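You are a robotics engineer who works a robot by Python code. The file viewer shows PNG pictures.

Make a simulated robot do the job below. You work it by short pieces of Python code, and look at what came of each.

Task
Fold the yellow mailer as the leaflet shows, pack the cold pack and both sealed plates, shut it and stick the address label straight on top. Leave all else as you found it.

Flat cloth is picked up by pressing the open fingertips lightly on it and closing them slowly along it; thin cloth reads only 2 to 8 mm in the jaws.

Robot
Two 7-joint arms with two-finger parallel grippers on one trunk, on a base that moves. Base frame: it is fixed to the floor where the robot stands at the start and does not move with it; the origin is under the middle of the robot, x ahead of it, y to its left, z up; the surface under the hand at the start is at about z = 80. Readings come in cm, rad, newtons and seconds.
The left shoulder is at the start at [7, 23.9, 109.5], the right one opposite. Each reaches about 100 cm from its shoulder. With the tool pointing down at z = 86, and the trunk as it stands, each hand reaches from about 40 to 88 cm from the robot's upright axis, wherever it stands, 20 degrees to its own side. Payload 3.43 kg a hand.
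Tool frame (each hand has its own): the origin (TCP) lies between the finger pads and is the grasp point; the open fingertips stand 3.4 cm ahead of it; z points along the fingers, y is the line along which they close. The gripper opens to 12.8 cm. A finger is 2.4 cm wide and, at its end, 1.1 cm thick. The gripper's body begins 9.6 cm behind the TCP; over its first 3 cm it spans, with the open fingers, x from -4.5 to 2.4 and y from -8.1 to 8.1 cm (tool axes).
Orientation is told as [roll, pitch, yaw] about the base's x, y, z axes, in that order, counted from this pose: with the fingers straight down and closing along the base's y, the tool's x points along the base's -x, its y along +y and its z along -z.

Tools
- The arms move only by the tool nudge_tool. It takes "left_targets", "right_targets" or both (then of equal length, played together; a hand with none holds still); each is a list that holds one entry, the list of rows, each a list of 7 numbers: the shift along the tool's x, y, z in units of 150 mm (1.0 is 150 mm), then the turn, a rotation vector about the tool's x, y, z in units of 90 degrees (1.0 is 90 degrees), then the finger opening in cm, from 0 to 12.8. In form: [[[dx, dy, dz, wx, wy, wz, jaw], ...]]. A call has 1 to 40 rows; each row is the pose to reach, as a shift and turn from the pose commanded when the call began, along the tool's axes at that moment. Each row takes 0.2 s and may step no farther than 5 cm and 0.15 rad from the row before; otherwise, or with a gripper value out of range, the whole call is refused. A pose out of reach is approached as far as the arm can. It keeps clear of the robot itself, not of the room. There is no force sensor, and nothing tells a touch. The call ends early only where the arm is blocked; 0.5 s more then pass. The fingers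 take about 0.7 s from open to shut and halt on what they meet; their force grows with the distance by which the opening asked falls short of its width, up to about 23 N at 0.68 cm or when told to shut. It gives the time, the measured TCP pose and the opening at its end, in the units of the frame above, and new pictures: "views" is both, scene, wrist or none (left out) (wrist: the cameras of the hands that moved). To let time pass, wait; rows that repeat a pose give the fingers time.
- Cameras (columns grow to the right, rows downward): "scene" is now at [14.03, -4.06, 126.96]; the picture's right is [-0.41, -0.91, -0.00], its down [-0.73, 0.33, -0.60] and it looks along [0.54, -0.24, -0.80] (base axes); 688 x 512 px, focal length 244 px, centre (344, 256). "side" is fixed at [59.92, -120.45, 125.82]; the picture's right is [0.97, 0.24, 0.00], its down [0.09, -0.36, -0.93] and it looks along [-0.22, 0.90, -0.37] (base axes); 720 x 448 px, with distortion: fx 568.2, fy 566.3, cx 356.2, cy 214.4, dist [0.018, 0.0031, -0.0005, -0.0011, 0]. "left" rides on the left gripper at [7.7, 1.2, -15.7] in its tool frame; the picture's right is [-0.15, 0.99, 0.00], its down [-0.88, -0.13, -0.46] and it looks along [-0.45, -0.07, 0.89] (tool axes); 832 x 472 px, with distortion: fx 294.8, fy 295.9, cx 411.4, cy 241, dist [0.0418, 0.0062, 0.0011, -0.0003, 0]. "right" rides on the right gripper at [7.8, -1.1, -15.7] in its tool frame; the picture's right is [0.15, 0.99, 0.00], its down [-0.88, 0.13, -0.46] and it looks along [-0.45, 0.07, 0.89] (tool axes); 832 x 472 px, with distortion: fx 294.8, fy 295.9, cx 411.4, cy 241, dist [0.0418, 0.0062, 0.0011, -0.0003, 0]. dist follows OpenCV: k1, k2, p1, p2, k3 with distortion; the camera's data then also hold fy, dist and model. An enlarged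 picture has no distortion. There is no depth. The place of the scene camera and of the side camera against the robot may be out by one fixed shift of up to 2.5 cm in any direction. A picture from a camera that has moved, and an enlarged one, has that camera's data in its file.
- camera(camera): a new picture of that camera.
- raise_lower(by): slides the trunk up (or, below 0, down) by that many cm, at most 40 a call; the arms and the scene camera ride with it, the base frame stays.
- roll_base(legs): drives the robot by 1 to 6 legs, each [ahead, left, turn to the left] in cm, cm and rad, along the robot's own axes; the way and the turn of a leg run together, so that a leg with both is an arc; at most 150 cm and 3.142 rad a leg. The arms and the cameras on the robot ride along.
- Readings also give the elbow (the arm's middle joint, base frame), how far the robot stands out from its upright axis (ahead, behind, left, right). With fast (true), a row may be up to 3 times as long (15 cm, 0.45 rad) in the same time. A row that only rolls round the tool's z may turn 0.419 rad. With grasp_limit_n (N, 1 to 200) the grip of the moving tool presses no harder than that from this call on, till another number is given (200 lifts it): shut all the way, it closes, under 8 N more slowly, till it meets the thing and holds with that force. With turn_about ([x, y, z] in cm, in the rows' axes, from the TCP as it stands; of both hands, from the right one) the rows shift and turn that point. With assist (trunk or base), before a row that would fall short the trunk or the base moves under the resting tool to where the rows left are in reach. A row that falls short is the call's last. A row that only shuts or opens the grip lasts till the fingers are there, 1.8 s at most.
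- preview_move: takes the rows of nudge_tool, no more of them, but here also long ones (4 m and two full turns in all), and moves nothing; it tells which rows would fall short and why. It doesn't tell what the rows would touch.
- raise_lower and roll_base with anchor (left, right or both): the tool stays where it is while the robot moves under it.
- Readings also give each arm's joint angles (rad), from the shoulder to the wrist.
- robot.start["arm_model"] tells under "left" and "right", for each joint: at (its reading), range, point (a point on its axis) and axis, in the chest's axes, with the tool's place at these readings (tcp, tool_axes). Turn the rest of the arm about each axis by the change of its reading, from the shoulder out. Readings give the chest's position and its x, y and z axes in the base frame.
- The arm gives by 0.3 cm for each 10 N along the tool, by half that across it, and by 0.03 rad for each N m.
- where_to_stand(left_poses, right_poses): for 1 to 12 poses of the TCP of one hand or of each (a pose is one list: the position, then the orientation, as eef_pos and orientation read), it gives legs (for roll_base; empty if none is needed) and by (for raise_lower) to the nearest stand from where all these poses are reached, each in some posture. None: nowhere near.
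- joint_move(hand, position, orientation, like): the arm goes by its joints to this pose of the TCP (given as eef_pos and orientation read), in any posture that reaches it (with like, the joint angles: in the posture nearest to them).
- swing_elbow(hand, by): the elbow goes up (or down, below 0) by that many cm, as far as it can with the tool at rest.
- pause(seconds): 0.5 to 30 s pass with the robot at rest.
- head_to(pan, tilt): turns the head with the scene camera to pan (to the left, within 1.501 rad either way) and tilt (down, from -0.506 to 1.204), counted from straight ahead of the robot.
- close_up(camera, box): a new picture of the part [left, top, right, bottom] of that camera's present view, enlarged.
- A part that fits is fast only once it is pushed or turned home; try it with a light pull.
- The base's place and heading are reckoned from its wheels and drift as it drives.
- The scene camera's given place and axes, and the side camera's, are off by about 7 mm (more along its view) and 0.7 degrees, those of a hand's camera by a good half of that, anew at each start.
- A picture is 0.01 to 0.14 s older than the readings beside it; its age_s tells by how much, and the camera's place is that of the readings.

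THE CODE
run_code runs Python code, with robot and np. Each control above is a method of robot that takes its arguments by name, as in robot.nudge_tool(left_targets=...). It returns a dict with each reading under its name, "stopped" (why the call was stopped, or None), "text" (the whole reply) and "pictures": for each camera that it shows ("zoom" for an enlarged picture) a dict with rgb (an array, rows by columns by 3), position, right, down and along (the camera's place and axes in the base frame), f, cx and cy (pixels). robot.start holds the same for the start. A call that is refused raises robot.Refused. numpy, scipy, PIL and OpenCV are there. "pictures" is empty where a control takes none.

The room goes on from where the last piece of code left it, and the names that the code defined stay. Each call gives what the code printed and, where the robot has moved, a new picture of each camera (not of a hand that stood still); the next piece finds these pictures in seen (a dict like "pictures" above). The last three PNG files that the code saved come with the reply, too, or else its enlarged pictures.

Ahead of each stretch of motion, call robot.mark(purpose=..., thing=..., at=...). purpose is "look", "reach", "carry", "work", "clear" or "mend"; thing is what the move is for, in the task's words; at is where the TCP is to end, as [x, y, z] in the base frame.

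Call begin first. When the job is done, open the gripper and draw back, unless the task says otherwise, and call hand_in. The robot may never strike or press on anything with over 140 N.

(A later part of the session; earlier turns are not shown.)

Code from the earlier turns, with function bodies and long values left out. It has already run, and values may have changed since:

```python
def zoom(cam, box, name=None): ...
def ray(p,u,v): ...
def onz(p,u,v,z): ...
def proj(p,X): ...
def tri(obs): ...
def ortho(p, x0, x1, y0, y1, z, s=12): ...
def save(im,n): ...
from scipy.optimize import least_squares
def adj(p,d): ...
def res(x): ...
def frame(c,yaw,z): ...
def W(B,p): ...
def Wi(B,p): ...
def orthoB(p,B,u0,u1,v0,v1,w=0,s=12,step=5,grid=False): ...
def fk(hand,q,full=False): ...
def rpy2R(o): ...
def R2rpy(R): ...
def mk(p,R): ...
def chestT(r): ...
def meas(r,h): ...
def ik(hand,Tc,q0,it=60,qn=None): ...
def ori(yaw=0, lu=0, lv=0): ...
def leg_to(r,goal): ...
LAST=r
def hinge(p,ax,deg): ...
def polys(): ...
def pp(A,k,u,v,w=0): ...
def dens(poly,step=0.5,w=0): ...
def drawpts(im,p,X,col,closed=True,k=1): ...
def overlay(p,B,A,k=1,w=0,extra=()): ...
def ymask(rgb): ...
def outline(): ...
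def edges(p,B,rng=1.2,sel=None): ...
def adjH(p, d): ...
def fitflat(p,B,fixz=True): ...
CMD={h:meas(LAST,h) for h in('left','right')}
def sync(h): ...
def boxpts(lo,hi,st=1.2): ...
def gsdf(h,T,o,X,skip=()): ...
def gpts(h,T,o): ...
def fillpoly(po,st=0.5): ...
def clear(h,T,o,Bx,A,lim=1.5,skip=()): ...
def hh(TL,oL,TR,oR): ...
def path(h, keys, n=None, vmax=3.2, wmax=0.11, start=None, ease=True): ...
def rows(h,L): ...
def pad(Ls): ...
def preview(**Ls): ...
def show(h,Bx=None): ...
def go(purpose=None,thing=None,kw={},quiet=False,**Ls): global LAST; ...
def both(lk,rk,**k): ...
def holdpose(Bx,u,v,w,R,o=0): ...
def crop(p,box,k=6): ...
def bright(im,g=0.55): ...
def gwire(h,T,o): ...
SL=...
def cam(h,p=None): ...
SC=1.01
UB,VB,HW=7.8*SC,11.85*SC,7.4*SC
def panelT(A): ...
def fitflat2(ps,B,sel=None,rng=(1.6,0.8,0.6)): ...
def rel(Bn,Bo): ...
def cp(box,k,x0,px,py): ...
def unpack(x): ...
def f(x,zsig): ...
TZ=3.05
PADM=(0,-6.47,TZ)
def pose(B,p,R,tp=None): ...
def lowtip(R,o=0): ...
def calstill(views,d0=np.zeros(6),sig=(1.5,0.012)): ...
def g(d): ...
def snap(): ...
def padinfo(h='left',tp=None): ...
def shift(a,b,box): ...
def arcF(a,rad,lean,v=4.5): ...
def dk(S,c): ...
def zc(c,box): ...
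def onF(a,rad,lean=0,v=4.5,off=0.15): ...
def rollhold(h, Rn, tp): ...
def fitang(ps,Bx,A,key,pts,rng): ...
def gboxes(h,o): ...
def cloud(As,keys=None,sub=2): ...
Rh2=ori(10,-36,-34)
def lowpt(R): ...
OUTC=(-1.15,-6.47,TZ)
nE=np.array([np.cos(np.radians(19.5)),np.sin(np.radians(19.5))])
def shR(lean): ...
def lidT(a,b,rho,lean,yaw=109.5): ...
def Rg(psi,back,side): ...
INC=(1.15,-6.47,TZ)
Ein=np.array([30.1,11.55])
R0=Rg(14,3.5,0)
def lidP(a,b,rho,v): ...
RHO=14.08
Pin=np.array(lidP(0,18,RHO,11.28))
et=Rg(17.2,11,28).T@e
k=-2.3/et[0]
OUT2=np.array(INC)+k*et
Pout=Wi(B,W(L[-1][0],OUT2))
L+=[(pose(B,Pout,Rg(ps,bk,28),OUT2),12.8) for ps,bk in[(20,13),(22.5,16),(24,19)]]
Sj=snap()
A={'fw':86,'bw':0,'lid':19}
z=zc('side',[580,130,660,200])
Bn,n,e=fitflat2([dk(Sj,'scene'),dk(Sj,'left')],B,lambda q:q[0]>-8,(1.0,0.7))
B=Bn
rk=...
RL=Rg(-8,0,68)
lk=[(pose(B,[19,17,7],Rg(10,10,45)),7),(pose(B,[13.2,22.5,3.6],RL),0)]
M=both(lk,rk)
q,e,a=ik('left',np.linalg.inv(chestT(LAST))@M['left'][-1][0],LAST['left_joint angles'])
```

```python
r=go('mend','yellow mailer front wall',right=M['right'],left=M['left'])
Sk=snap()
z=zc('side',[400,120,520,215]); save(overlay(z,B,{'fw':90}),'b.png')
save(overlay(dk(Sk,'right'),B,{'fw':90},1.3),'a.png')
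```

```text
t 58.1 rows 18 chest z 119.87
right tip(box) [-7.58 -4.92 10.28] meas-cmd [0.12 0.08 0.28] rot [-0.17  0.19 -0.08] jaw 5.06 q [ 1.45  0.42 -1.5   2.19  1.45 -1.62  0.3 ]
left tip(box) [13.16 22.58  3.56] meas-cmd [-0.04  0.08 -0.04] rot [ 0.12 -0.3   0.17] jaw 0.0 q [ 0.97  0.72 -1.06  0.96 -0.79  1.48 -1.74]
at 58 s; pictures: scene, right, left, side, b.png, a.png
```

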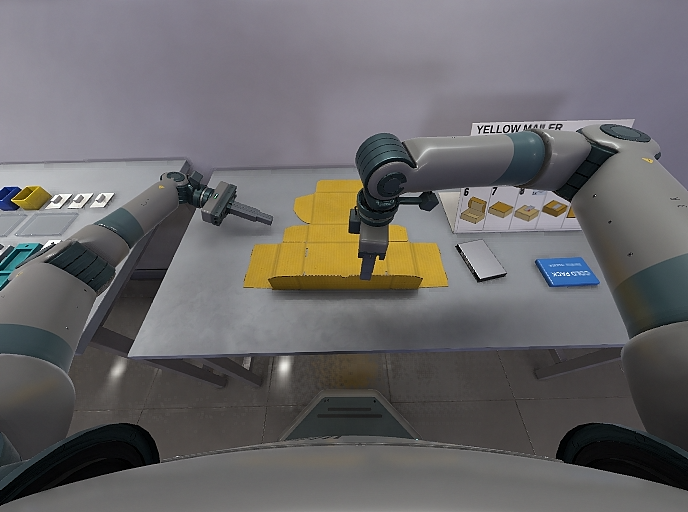

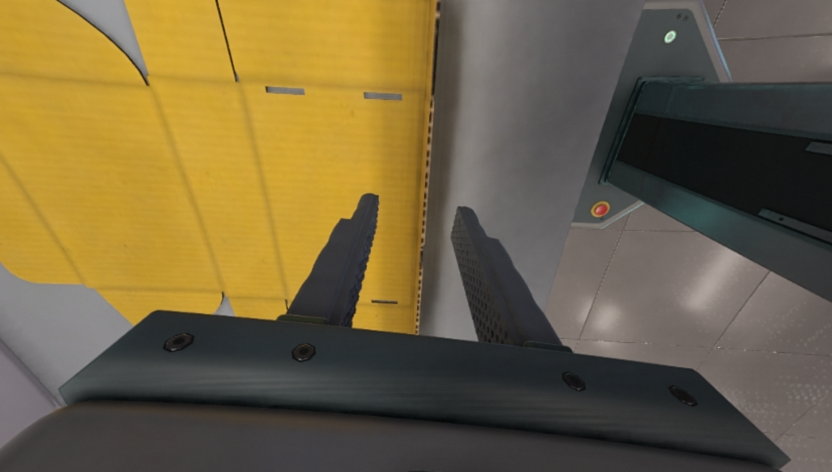

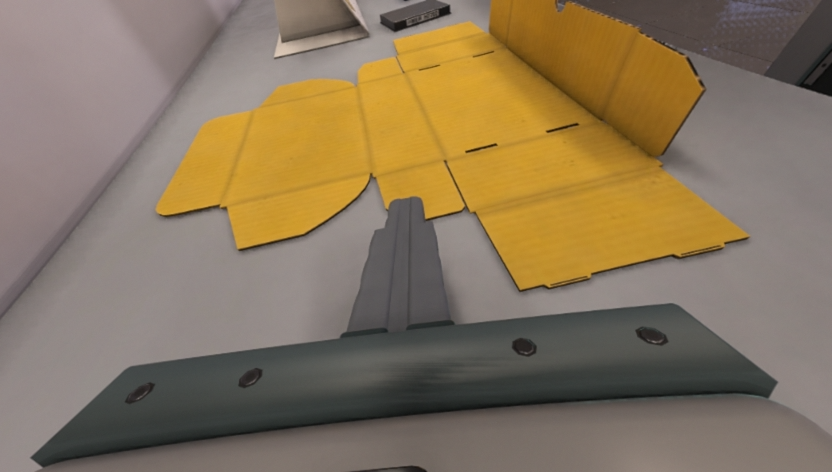

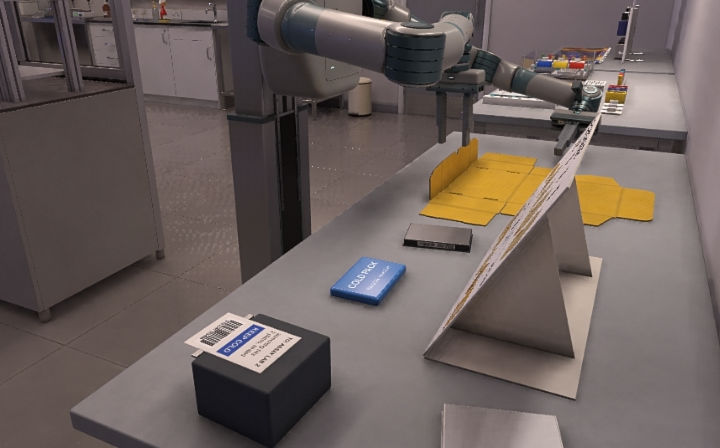

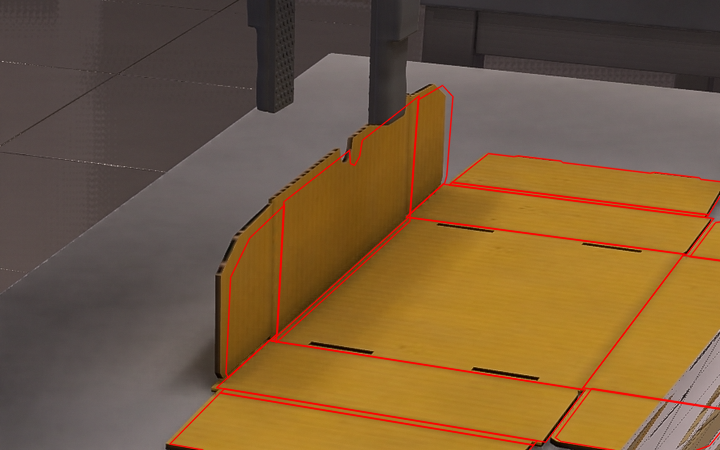

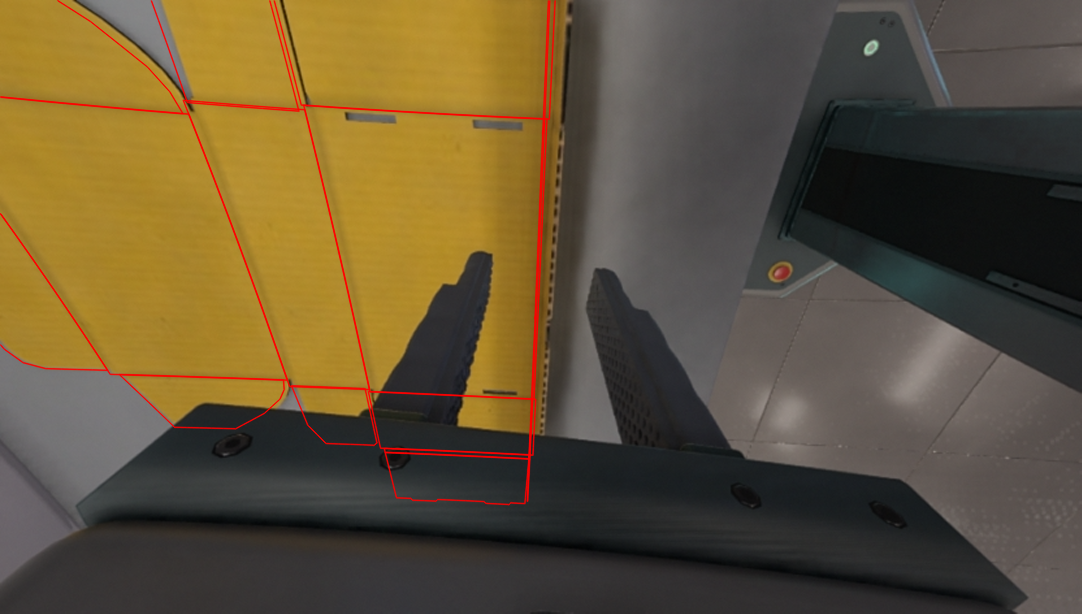

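```python
sync('right');sync('left')
Tg=pose(B,[-8.07,-4.5,2.6],ori(90,-4,0))
L=path('right',[(pose(B,[-8.3,-4.6,7],ori(89,-3.5,0)),3.8),(Tg,2.5)],vmax=2.2)+[(Tg,0)]*2
def about(Bx,T,p,ax,deg): return Bx@hinge(p,ax,deg)@np.linalg.inv(Bx)@T
def up(T,d): T=T.copy(); T[2,3]+=d; return T
L2=[(up(about(B,Tg,[-8.03,0,-0.3],[0,-1,0],a),0.1),0) for a in(2,6,11,16,21,26,30)]
preview(right=L+L2)
r=go('mend','yellow mailer front wall',right=L)
r=go('mend','yellow mailer',right=L2)
Sl=snap()
Bt=B@hinge([-8.03,0,-0.3],[0,-1,0],24)
z=zc('side',[400,90,670,235]); save(overlay(z,Bt,{'fw':80,'bw':-4,'lid':-2}),'b.png')
save(overlay(dk(Sl,'left'),Bt,{'fw':80,'bw':-4,'lid':-2},1.3),'a.png')
```

```text
every row is in reach
t 60.2 rows 7 chest z 120.09
right tip(box) [-8.12 -4.62  2.4 ] meas-cmd [-0.05 -0.12 -0.2 ] rot [0.11 0.16 0.08] jaw 0.24 q [ 1.35  0.39 -1.64  2.17  1.25 -1.57  0.23]
t 62.3 rows 7 chest z 120.13
right tip(box) [-9.52 -4.47  2.24] meas-cmd [-0.01  0.03 -0.05] rot [-0.    0.31  0.08] jaw 0.24 q [ 1.37  0.21 -1.97  2.46  0.66 -1.85  0.71]
at 62 s; pictures: scene, right, side, b.png, a.png
```

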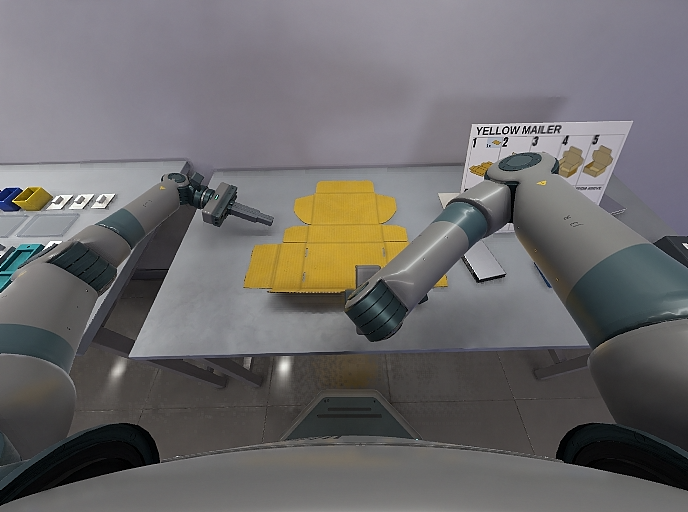

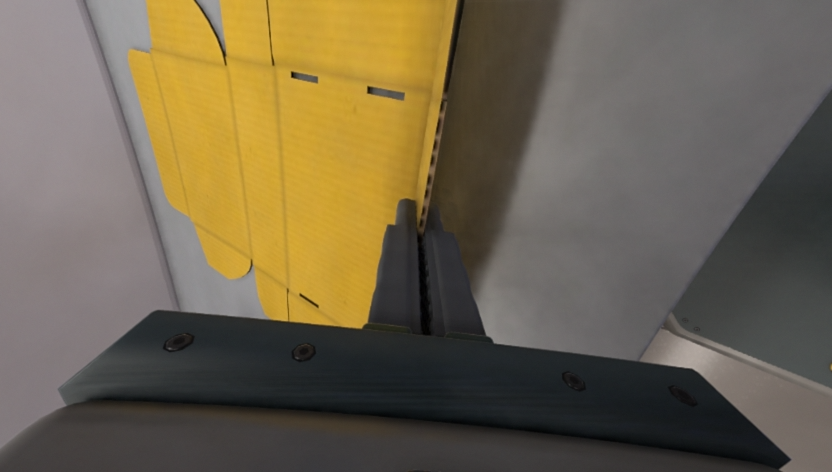

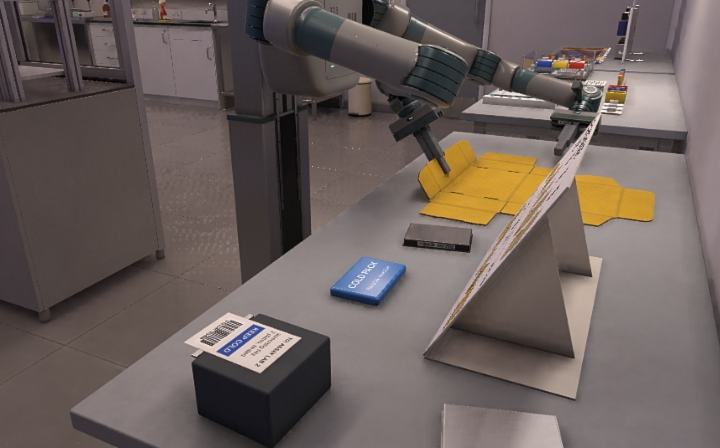

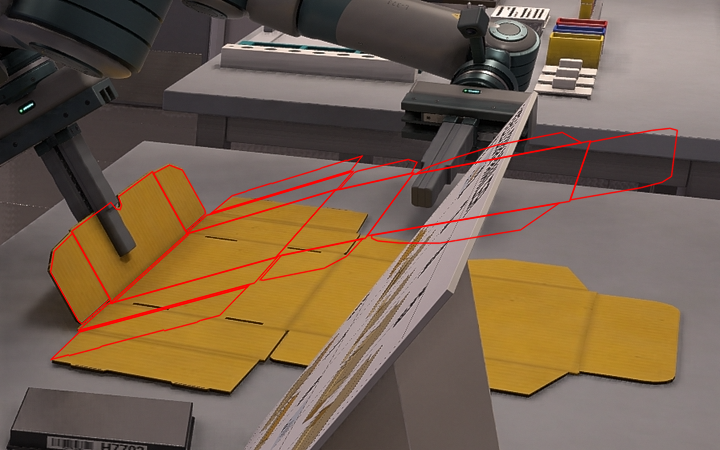

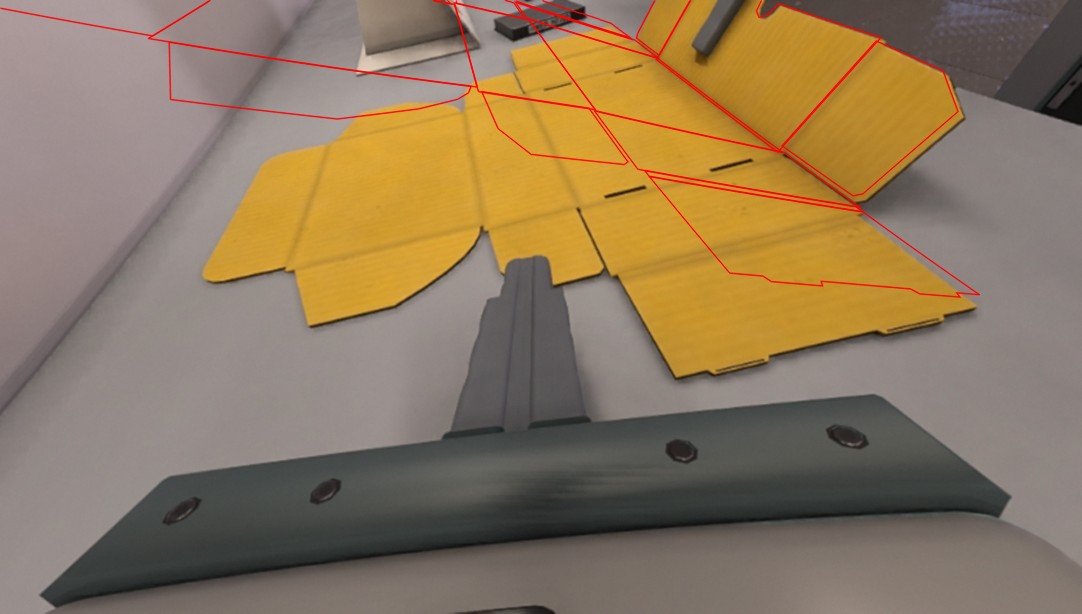

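```python
A={'fw':56}
z=zc('side',[410,170,540,235]); save(overlay(z,B,A),'b.png')
z=zc('left',[330,100,620,300]); save(overlay(z,B,A),'a.png')
save(overlay(dk(Sl,'right'),B,A,1.3),'c.png')
```

```text
at 62 s; pictures: b.png, a.png, c.png
```

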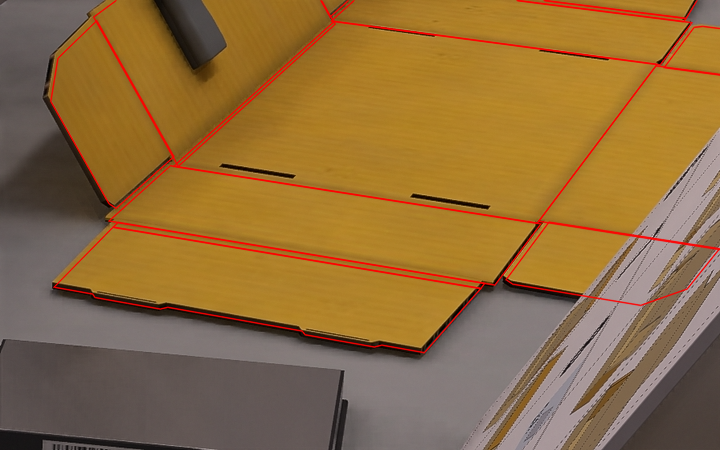

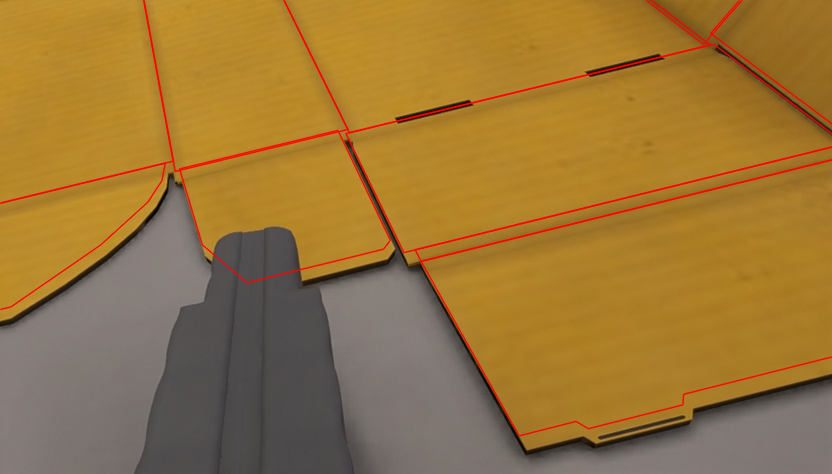

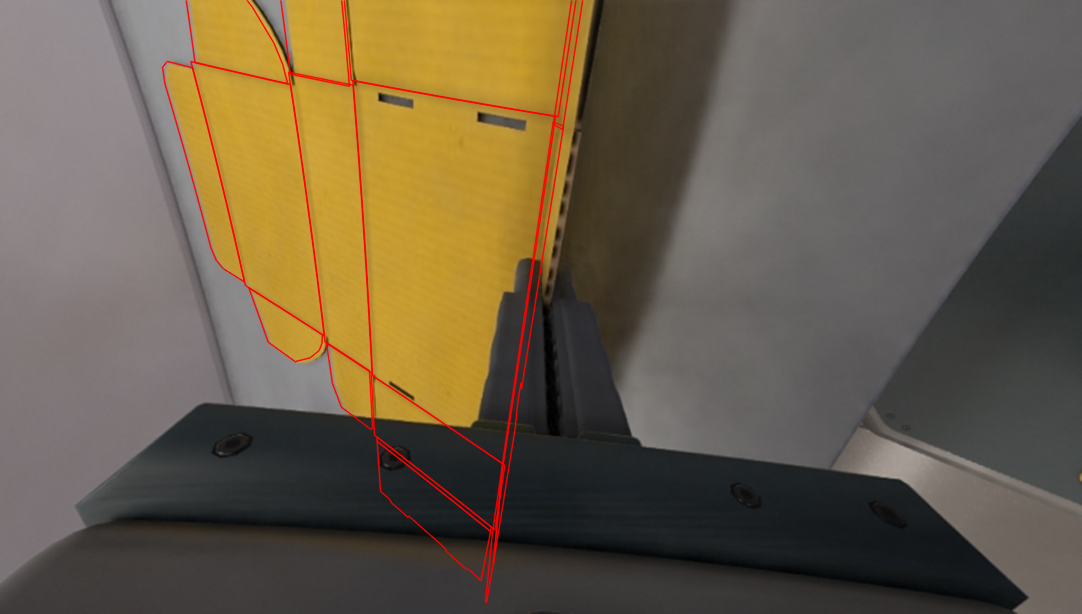

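```python
L2=[(about(B,Tg,[-8.03,0,-0.3],[0,-1,0],a),0) for a in(27,21,15,9,4,0)]
L2+=[(up(Tg,0.5),2.5),(up(Tg,1.2),5)]
r=go('mend','yellow mailer front wall',right=L2)
Sm=snap()
Bn,n,e=fitflat2([dk(Sm,'scene')],B,lambda q:q[0]>-8,(1.0,0.7)); print(rel(Bn,B),n,e); B=Bn
z=zc('side',[400,120,520,215]); save(overlay(z,B,{'fw':86}),'b.png')
save(overlay(dk(Sm,'right'),B,{'fw':86},1.3),'a.png')
```

```text
t 64.4 rows 8 chest z 120.13
right tip(box) [-8.25 -4.6   3.63] meas-cmd [-0.18 -0.1  -0.17] rot [-0.06  0.1   0.02] jaw 4.93 q [ 1.45  0.38 -1.72  2.19  1.3  -1.5   0.26]
(array([-0.05, -0.03]), np.float64(-0.01909060274648479)) 59 0.02717796994459576
at 64 s; pictures: scene, right, side, b.png, a.png
```

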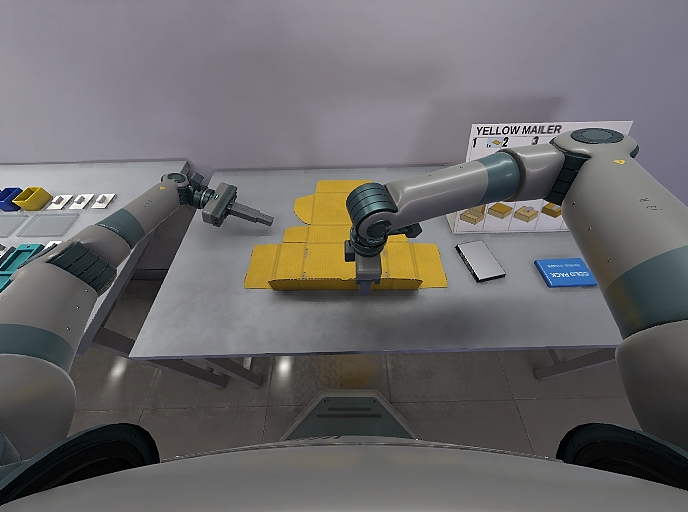

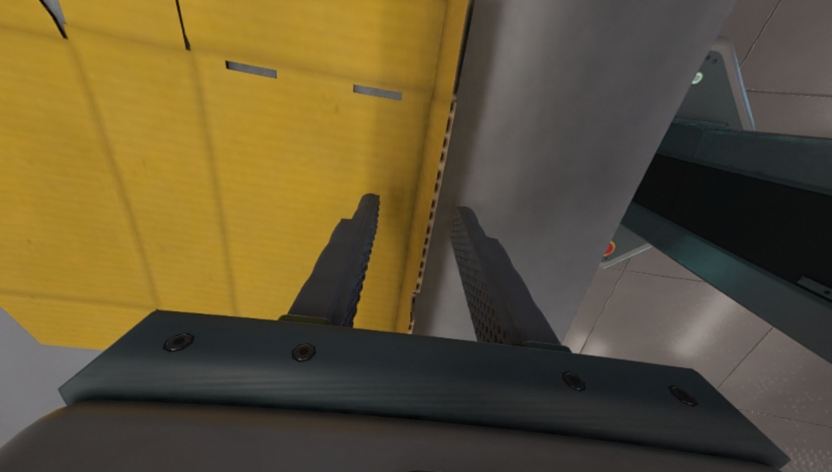

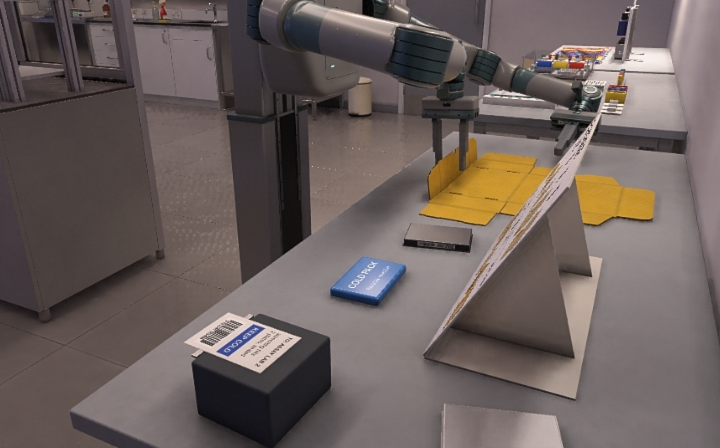

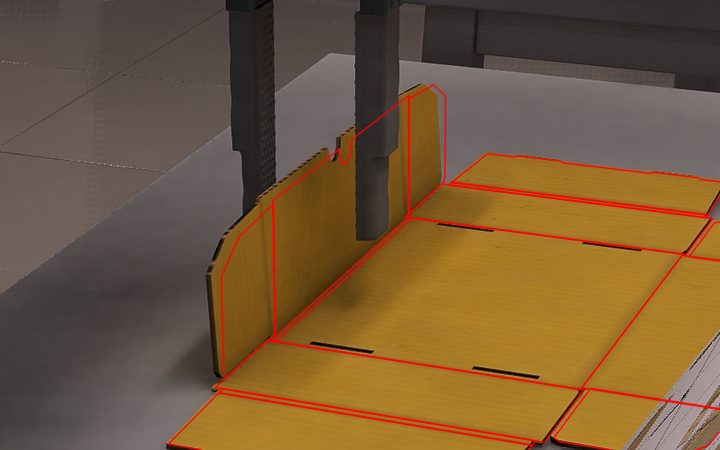

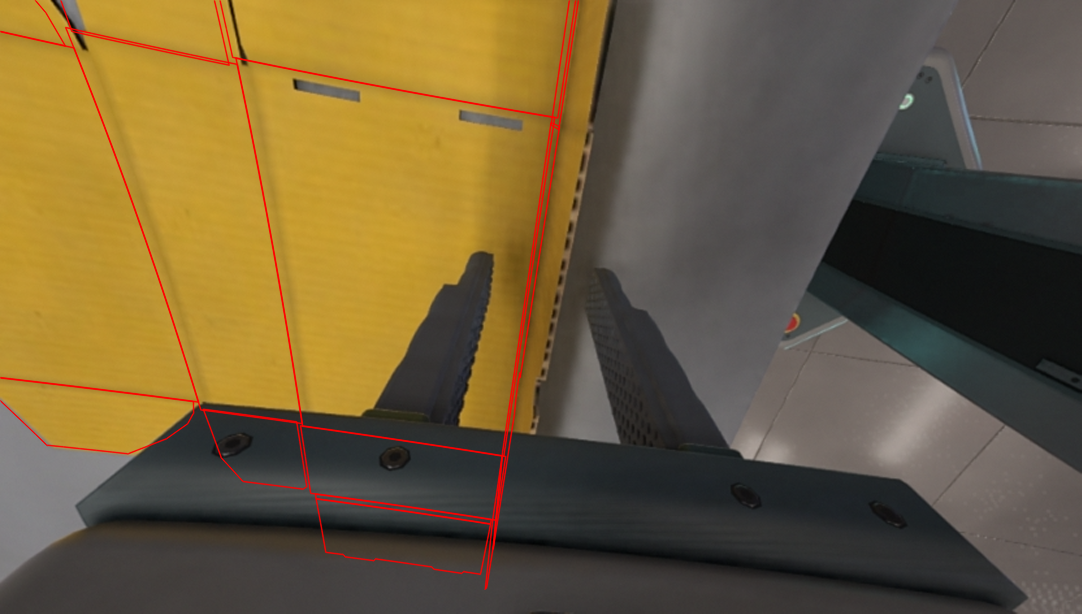

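```python
def holdT(u,v,R,press=0.6,off=0.0): return pose(B,[u,v,-lowtip(R)-0.42-press-off],R)
Rh3=ori(5,-24,-34)
Tc=holdT(-1.0,-4.5,Rh3,0)
for A in({'fw':86},{'fw':82,'bw':140,'lid':-35},{'fw':82,'bw':140,'lid':-25},{'fw':82,'bw':110,'lid':0}): print(A,clear('right',Tc,0,B,A,3))
rk=[(pose(B,[-7.6,-4.6,9.5],ori(82,-4,-2)),4),(pose(B,[-3,-4.8,8.5],ori(40,-14,-18)),0),(pose(B,[-1.1,-4.5,2.5],Rh3),0),(holdT(-1.0,-4.5,Rh3,0.6,-0.17),0)]
R0=Rg(23,3.5,0); E0=np.array([29.4,13.55])
lk=[(pose(B,[17,19,7],Rg(5,5,45)),8),(pose(B,np.r_[E0+nE*0.5,4.5],Rg(20,4,8),OUTC),12.8),(pose(B,np.r_[E0+nE*0.8,1.0],R0,OUTC),12.8)]
M=both(lk,rk); print(len(M['left']))
print([clear('right',T,j,B,{'fw':82},0.4) for T,j in M['right']])
print([clear('left',T,j,B,{'fw':82},0.6) for T,j in M['left']])
preview(**M)
r=go('mend','yellow mailer lid',**M); padinfo(tp=OUTC)
Sn=snap()
Bn,n,e=fitflat2([dk(Sn,'scene')],B,lambda q:q[0]>-8,(1.0,0.7)); print(rel(Bn,B),n,e); B=Bn
p=dk(Sn,'left'); save(overlay(p,B,{'fw':80},1.3),'a.png')
```

```text
{'fw': 86} {'base': (-0.27, 'tip'), 'fw': (1.76, 'body'), 'eFR': (1.46, 'body')}
{'fw': 82, 'bw': 140, 'lid': -35} {'base': (-0.27, 'tip'), 'fw': (2.13, 'body'), 'bw': (2.99, 'fin'), 'lid': (1.19, 'body'), 'tuck': (2.07, 'body2'), 'eFR': (1.92, 'body'), 'dR': (0.88, 'body')}
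{'fw': 82, 'bw': 140, 'lid': -25} {'base': (-0.27, 'tip'), 'fw': (2.13, 'body'), 'bw': (2.99, 'fin'), 'lid': (-0.6, 'body2'), 'tuck': (-0.63, 'body2'), 'eFR': (1.92, 'body'), 'dR': (-0.49, 'body2')}
{'fw': 82, 'bw': 110, 'lid': 0} {'base': (-0.27, 'tip'), 'fw': (2.13, 'body'), 'eFR': (1.92, 'body')}
20
[{}, {}, {}, {}, {}, {}, {}, {}, {}, {}, {}, {}, {}, {}, {}, {}, {}, {}, {}, {'base': (-0.45, 'tip')}]
[{}, {}, {}, {}, {}, {}, {}, {}, {}, {}, {}, {}, {}, {}, {}, {}, {}, {}, {}, {}]
every row is in reach
t 69.0 rows 20 chest z 120.24
left tip(box) [24.57  9.97  1.59] meas-cmd [-0.09 -0.27  0.2 ] rot [-0.01  0.18 -0.39] jaw 12.78 q [ 1.44  0.17 -1.64  0.78 -1.55  1.45 -0.58]
right tip(box) [-1.06 -4.48  0.63] meas-cmd [-0.06  0.02  0.47] rot [ 0.65 -0.46  0.  ] jaw 0.0 q [ 0.96  0.75 -1.41  2.24  0.72 -1.02  1.44]
left pad [30.09 13.51  1.18] cmd [30.15 13.82  1.  ]
(array([0.02, 0.01]), np.float64(0.04512650131257495)) 58 0.02912119225653953
at 69 s; pictures: scene, right, left, side, a.png
```

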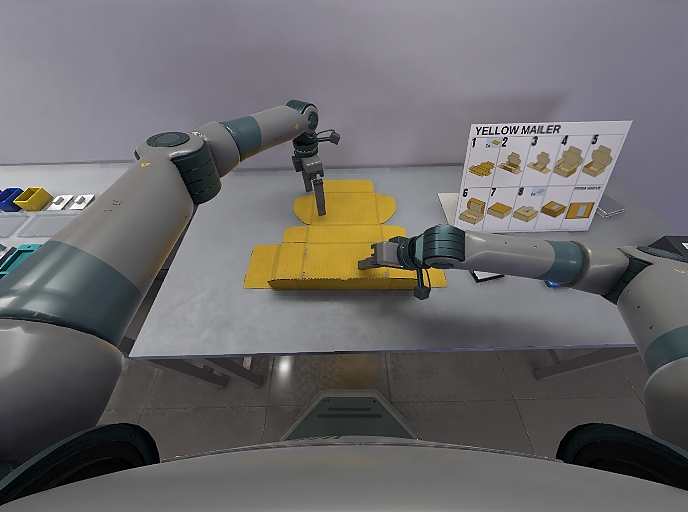

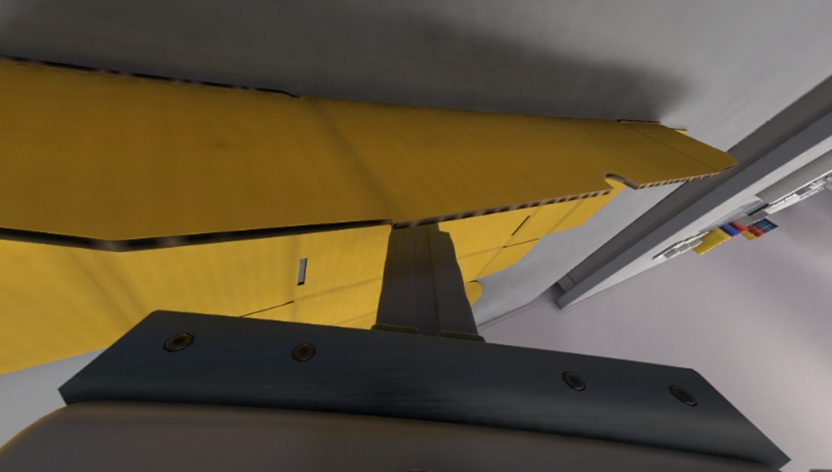

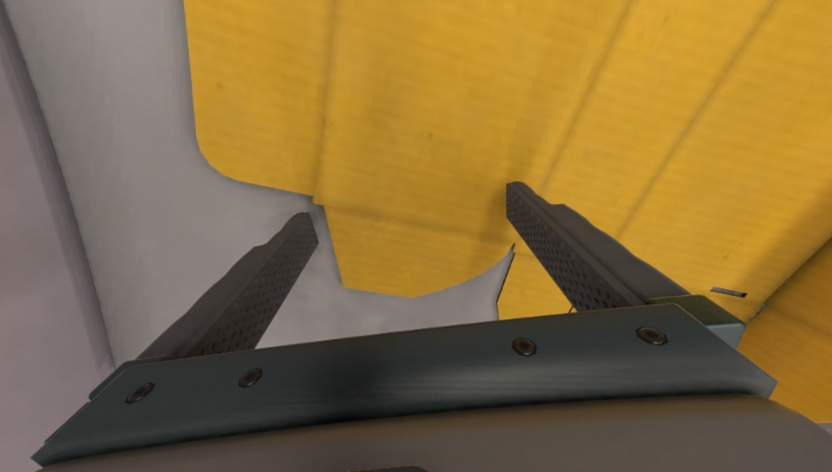

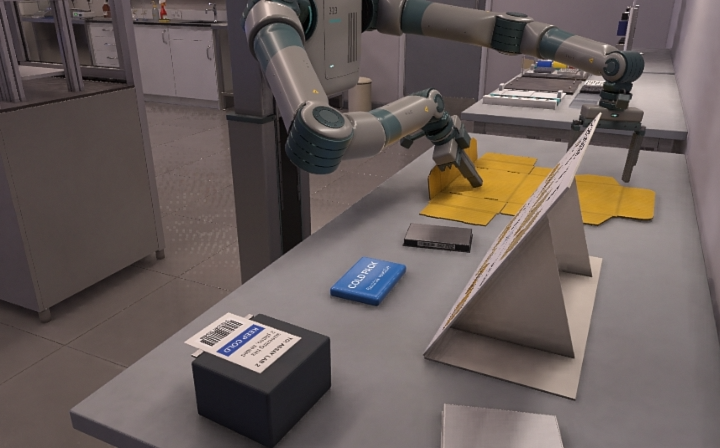

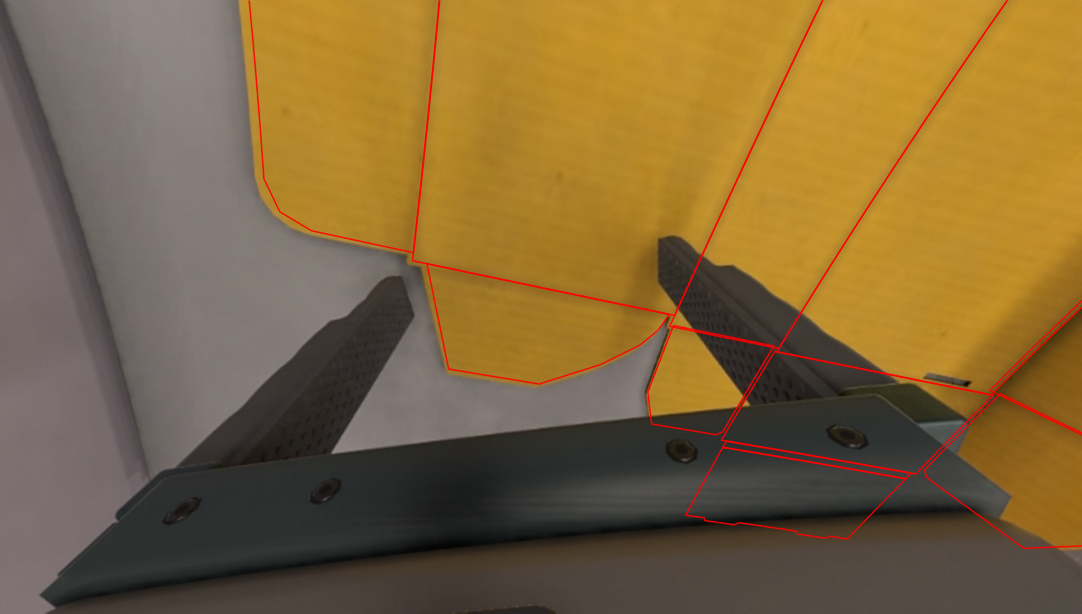

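```python
sync('left')
E0=np.array([29.42,13.6])
L=[(pose(B,np.r_[E0+nE*d,w],R0,OUTC),12.8) for d,w in[(0.55,0.1),(0.4,-0.33),(0.1,-0.42),(-0.25,-0.41),(-0.52,-0.37),(-0.58,-0.22),(-0.63,0.05),(-0.67,0.5)]]
RHO=13.48
L+=[(pose(B,lidP(0,b,np.interp(b,[0,65],[RHO,RHO-0.15]),13.38),Rg(np.interp(b,[0,30,65],[23,22,13]),np.interp(b,[0,25,65],[3.5,4,10]),0),OUTC),12.8) for b in(6,10,15,21,28,35,42,49,56,61,65)]
preview(left=L)
r=go('work','yellow mailer lid',left=L); padinfo(tp=OUTC); show('right')
Sj=snap()
A={'fw':80,'bw':0,'lid':64}
zoom('left',[265,175,355,275],'b.png');z=zc('side',[520,80,660,220]); save(overlay(z,B,A),'c.png')
save(overlay(dk(Sj,'left'),B,A,1.3),'a.png')
```

```text
every row is in reach
t 73.3 rows 19 chest z 120.21
left tip(box) [15.12 10.82 12.9 ] meas-cmd [ 0.09 -0.   -0.  ] rot [ 0.29 -0.49  0.34] jaw 12.78 q [ 1.57  0.38 -1.57  1.27 -1.42  1.64 -0.45]
left pad [21.07 13.42 11.84] cmd [20.99 13.38 11.78]
right tip(box) [-1.2  -4.63  0.64] meas-cmd [-0.18 -0.12  0.48] rot [ 0.45  0.01 -0.09] jaw 0.0 q [ 0.96  0.75 -1.41  2.24  0.73 -1.02  1.44]
at 73 s; pictures: scene, left, side, b.png, c.png, a.png
```

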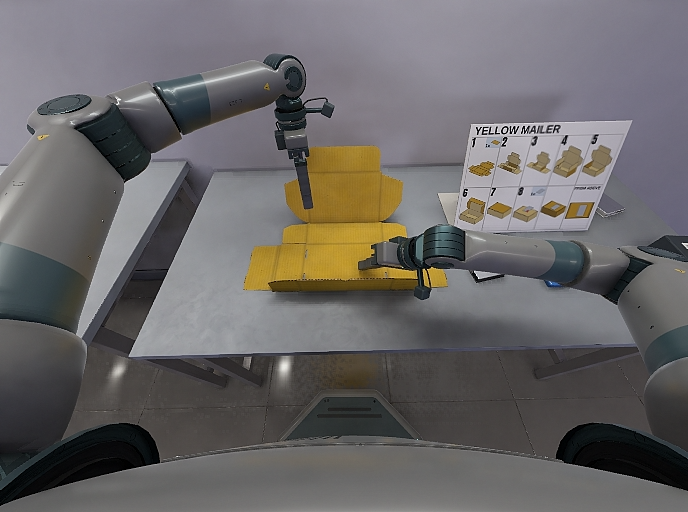

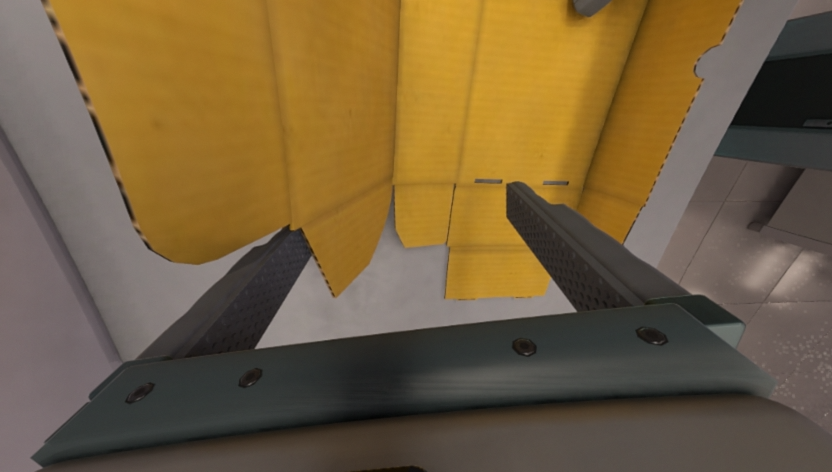

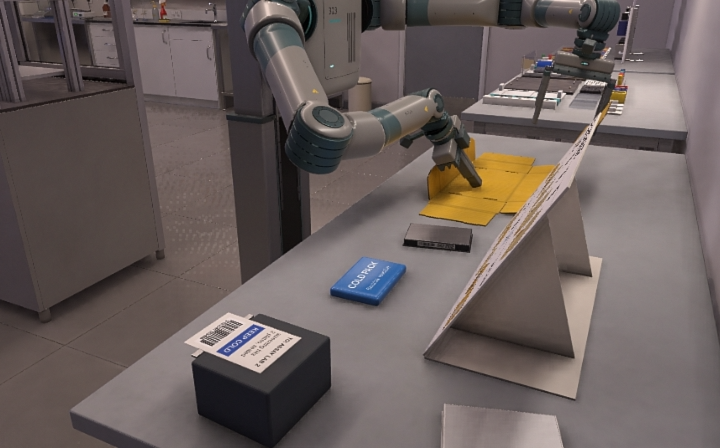

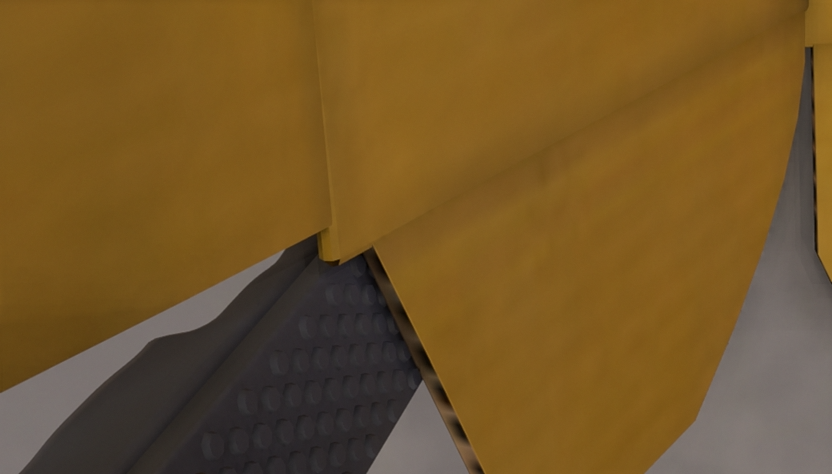

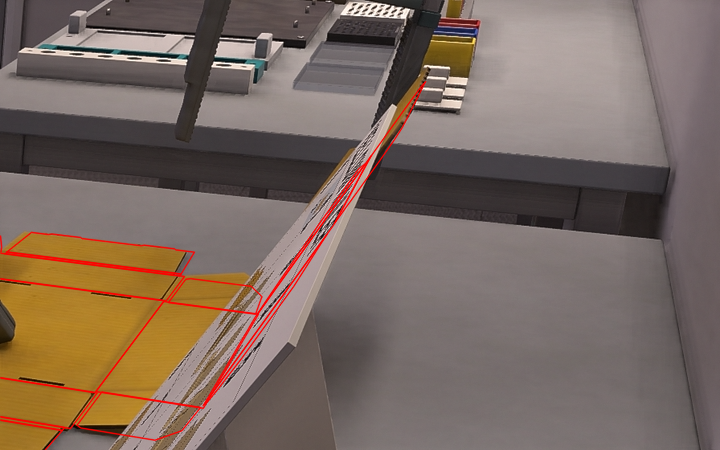

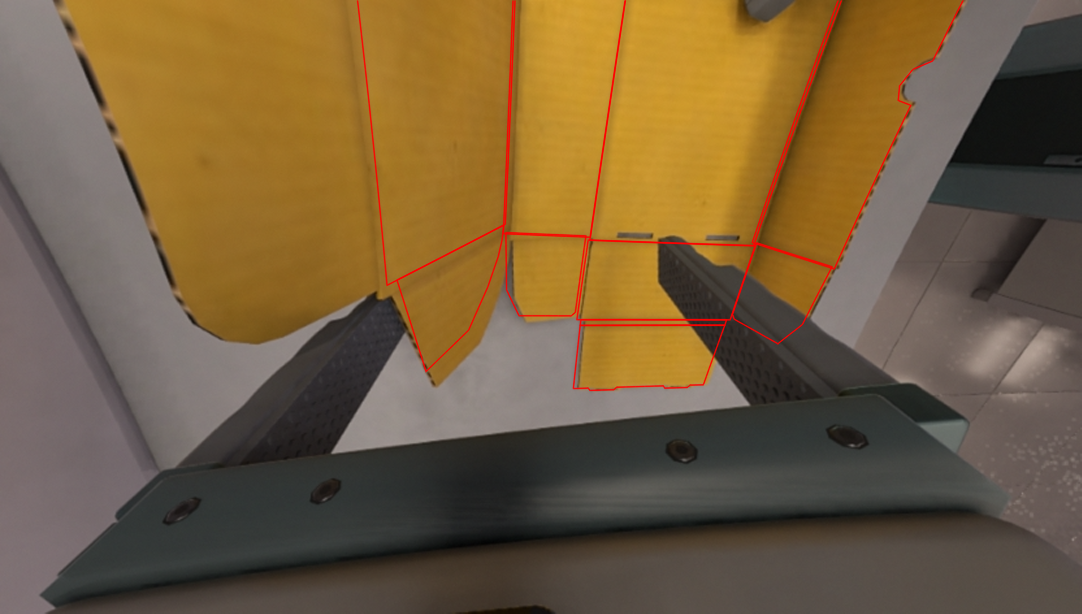

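```python
def fitpts(obs,Bx,A,free,fitB=True,verbose=True):
    # obs: (camera, panel, (u,v[,w]) in unscaled blank coordinates, (px,py))
    def st(x):
        A2=dict(A); A2.update({k:float(v) for k,v in zip(free,x[3:])})
        return Bx@frame(x[:2],np.radians(x[2]),0),A2
    def g(x):
        Bn,A2=st(x); T=panelT(A2); o=[]
        for p,k,q,uv in obs:
            X=W(Bn@T[k],[q[0]*SC,q[1]*SC,q[2] if len(q)>2 else 0]); d=np.linalg.norm(X-p['position'])
            o+=list((proj(p,X)[0]-uv)*d/p['f']/0.15)
        return np.r_[o,x[:3]/(np.array([3,3,6]) if fitB else 0.01),(x[3:]-[A.get(k,0) for k in free])/60]
    s=least_squares(g,np.r_[0,0,0,[A.get(k,0.) for k in free]],loss='soft_l1'); Bn,A2=st(s.x)
    if verbose: print('shift',s.x[:3],{k:round(A2[k],1) for k in free},'res cm',np.round(np.linalg.norm(s.fun[:2*len(obs)].reshape(-1,2),axis=1)*0.15,2))
    return Bn,A2
pl=dk(Sj,'left')
obs=[(pl,'dL',(27.65,17.3),(335.5,297)),(pl,'dL',(21.9,17.3),(369,263)),(pl,'lid',(30.5,10.85),(294,230)),
(pl,'base',SL['LBb'],(475,181)),(pl,'base',SL['LBf'],(502,181.3)),(pl,'base',SL['LFb'],(543,182.6)),(pl,'base',SL['LFf'],(568,183)),(pl,'iL',(7.3,27.25),(445,299)),
(pl,'eBL',(14.7,16.5),(396,228)),(pl,'eBL',(13.45,19),(405,248))]
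Bs_,n,e=fitflat2([dk(Sj,'scene')],B,lambda q:abs(q[0])<8,(1.0,0.7)); print(rel(Bs_,B),n,e)
Bn,A2=fitpts(obs,B,{'fw':80,'bw':5,'lid':60},['bw','lid','dL'])
z=zc('scene',[230,130,460,300]); save(overlay(z,Bn,A2),'a.png')
save(overlay(pl,Bn,A2,1.3),'b.png')
```

```text
(array([-0.33, -0.13]), np.float64(0.570105094449532)) 23 0.012179689072964628
shift [-0.26 -0.    0.75] {'bw': 9.8, 'lid': 51.9, 'dL': 4.8} res cm [0.08 0.06 0.02 0.   0.05 0.02 0.05 0.02 0.05 0.07]
at 73 s; pictures: a.png, b.png
```

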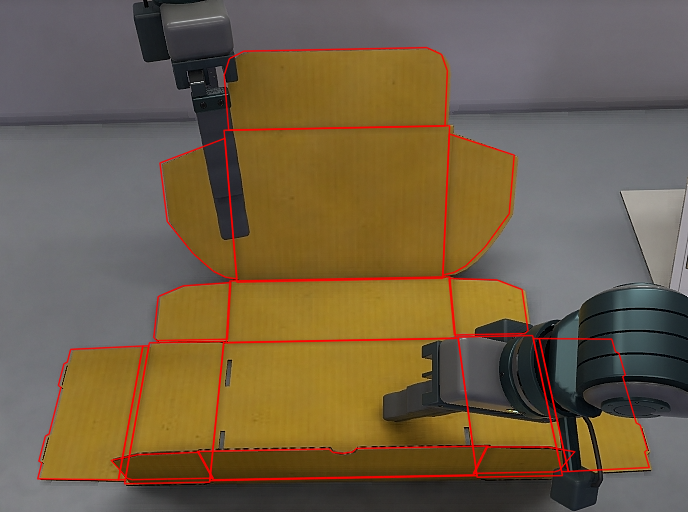

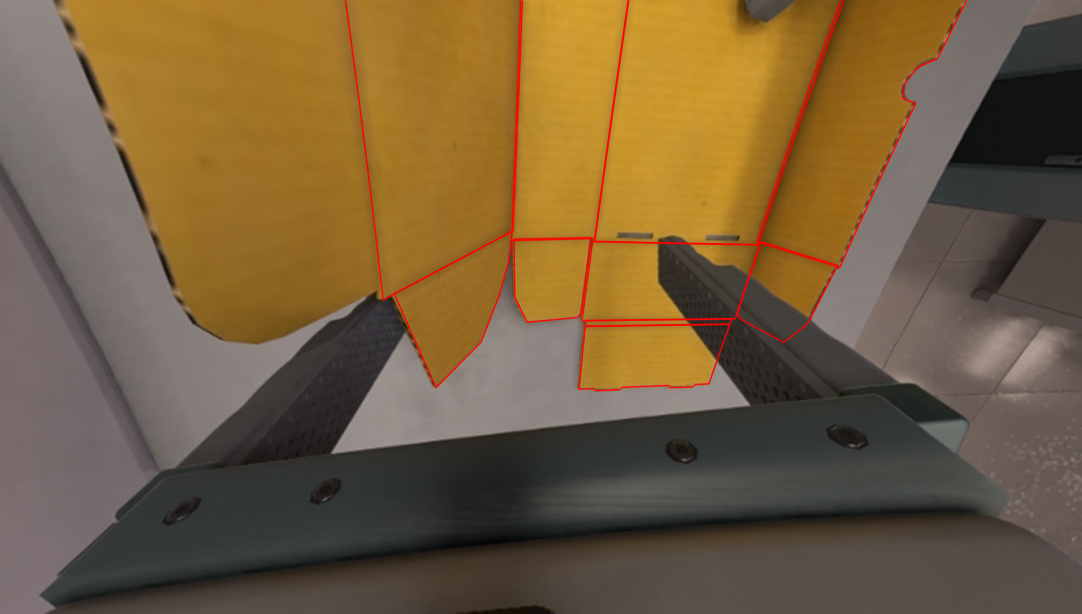

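```python
B=Bn
def lidpt(a,ph,rho,v,off=0):
    a_,p_=np.radians(a),np.radians(ph)
    return [UB+HW*np.cos(a_)+rho*np.cos(p_)+off*np.sin(p_),v,-0.15+HW*np.sin(a_)+rho*np.sin(p_)-off*np.cos(p_)]
print(Wi(B,W(CMD['left'],PADM)))
def farT(a,ph,rho,v,psi,back,j): return (pose(B,lidpt(a,ph,rho,v,0.15),Rg(psi,back,0),(0,-j/2-0.05,TZ)),j)
L=[farT(11,66,12.5,12.3,8,14,12.8),farT(12,69,11.9,12.0,3,17,12.8),farT(13,71,11.4,11.7,0,19,12.0)]
L+=[farT(13,71,11.3,11.5,0,19,j) for j in(10,8,6,4,2,0.8)]
Tp=pose(B,lidpt(13,71,11.3,11.5,0),Rg(0,19,0)); L+=[(Tp,0),(Tp,0)]
print([Wi(B,W(T,(0,-j/2,TZ))) for T,j in L[:3]]); print(clear('left',Tp,0.3,B,{'bw':13,'lid':58},2.5))
preview(left=L)
r=go('reach','yellow mailer lid',left=L); show('right')
Sj=snap()
A={'fw':80,'bw':13,'lid':58}
z=zc('scene',[230,110,460,300]); save(overlay(z,B,A),'a.png')
save(overlay(dk(Sj,'left'),B,A,1.3),'b.png')
```

```text
[21.66 11.98 11.78]
[array([20.39, 12.29, 12.65]), array([19.55, 12.  , 12.47]), array([18.97, 11.7 , 12.28])]
{'lid': (0.0, 'fin'), 'tuck': (0.0, 'fin'), 'dL': (0.0, 'tip')}
every row is in reach
t 76.5 rows 11 chest z 120.26
left tip(box) [18.8  11.47 12.16] meas-cmd [-0.04 -0.03 -0.06] rot [-0.12  0.19  0.33] jaw 0.26 q [ 1.55  0.19 -1.59  0.77 -1.38  1.81 -0.95]
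right tip(box) [-0.88 -4.7   0.63] meas-cmd [-0.06 -0.2   0.47] rot [ 0.7  -0.3   0.08] jaw 0.0 q [ 0.96  0.75 -1.41  2.24  0.73 -1.02  1.45]
at 76 s; pictures: scene, left, side, a.png, b.png
```

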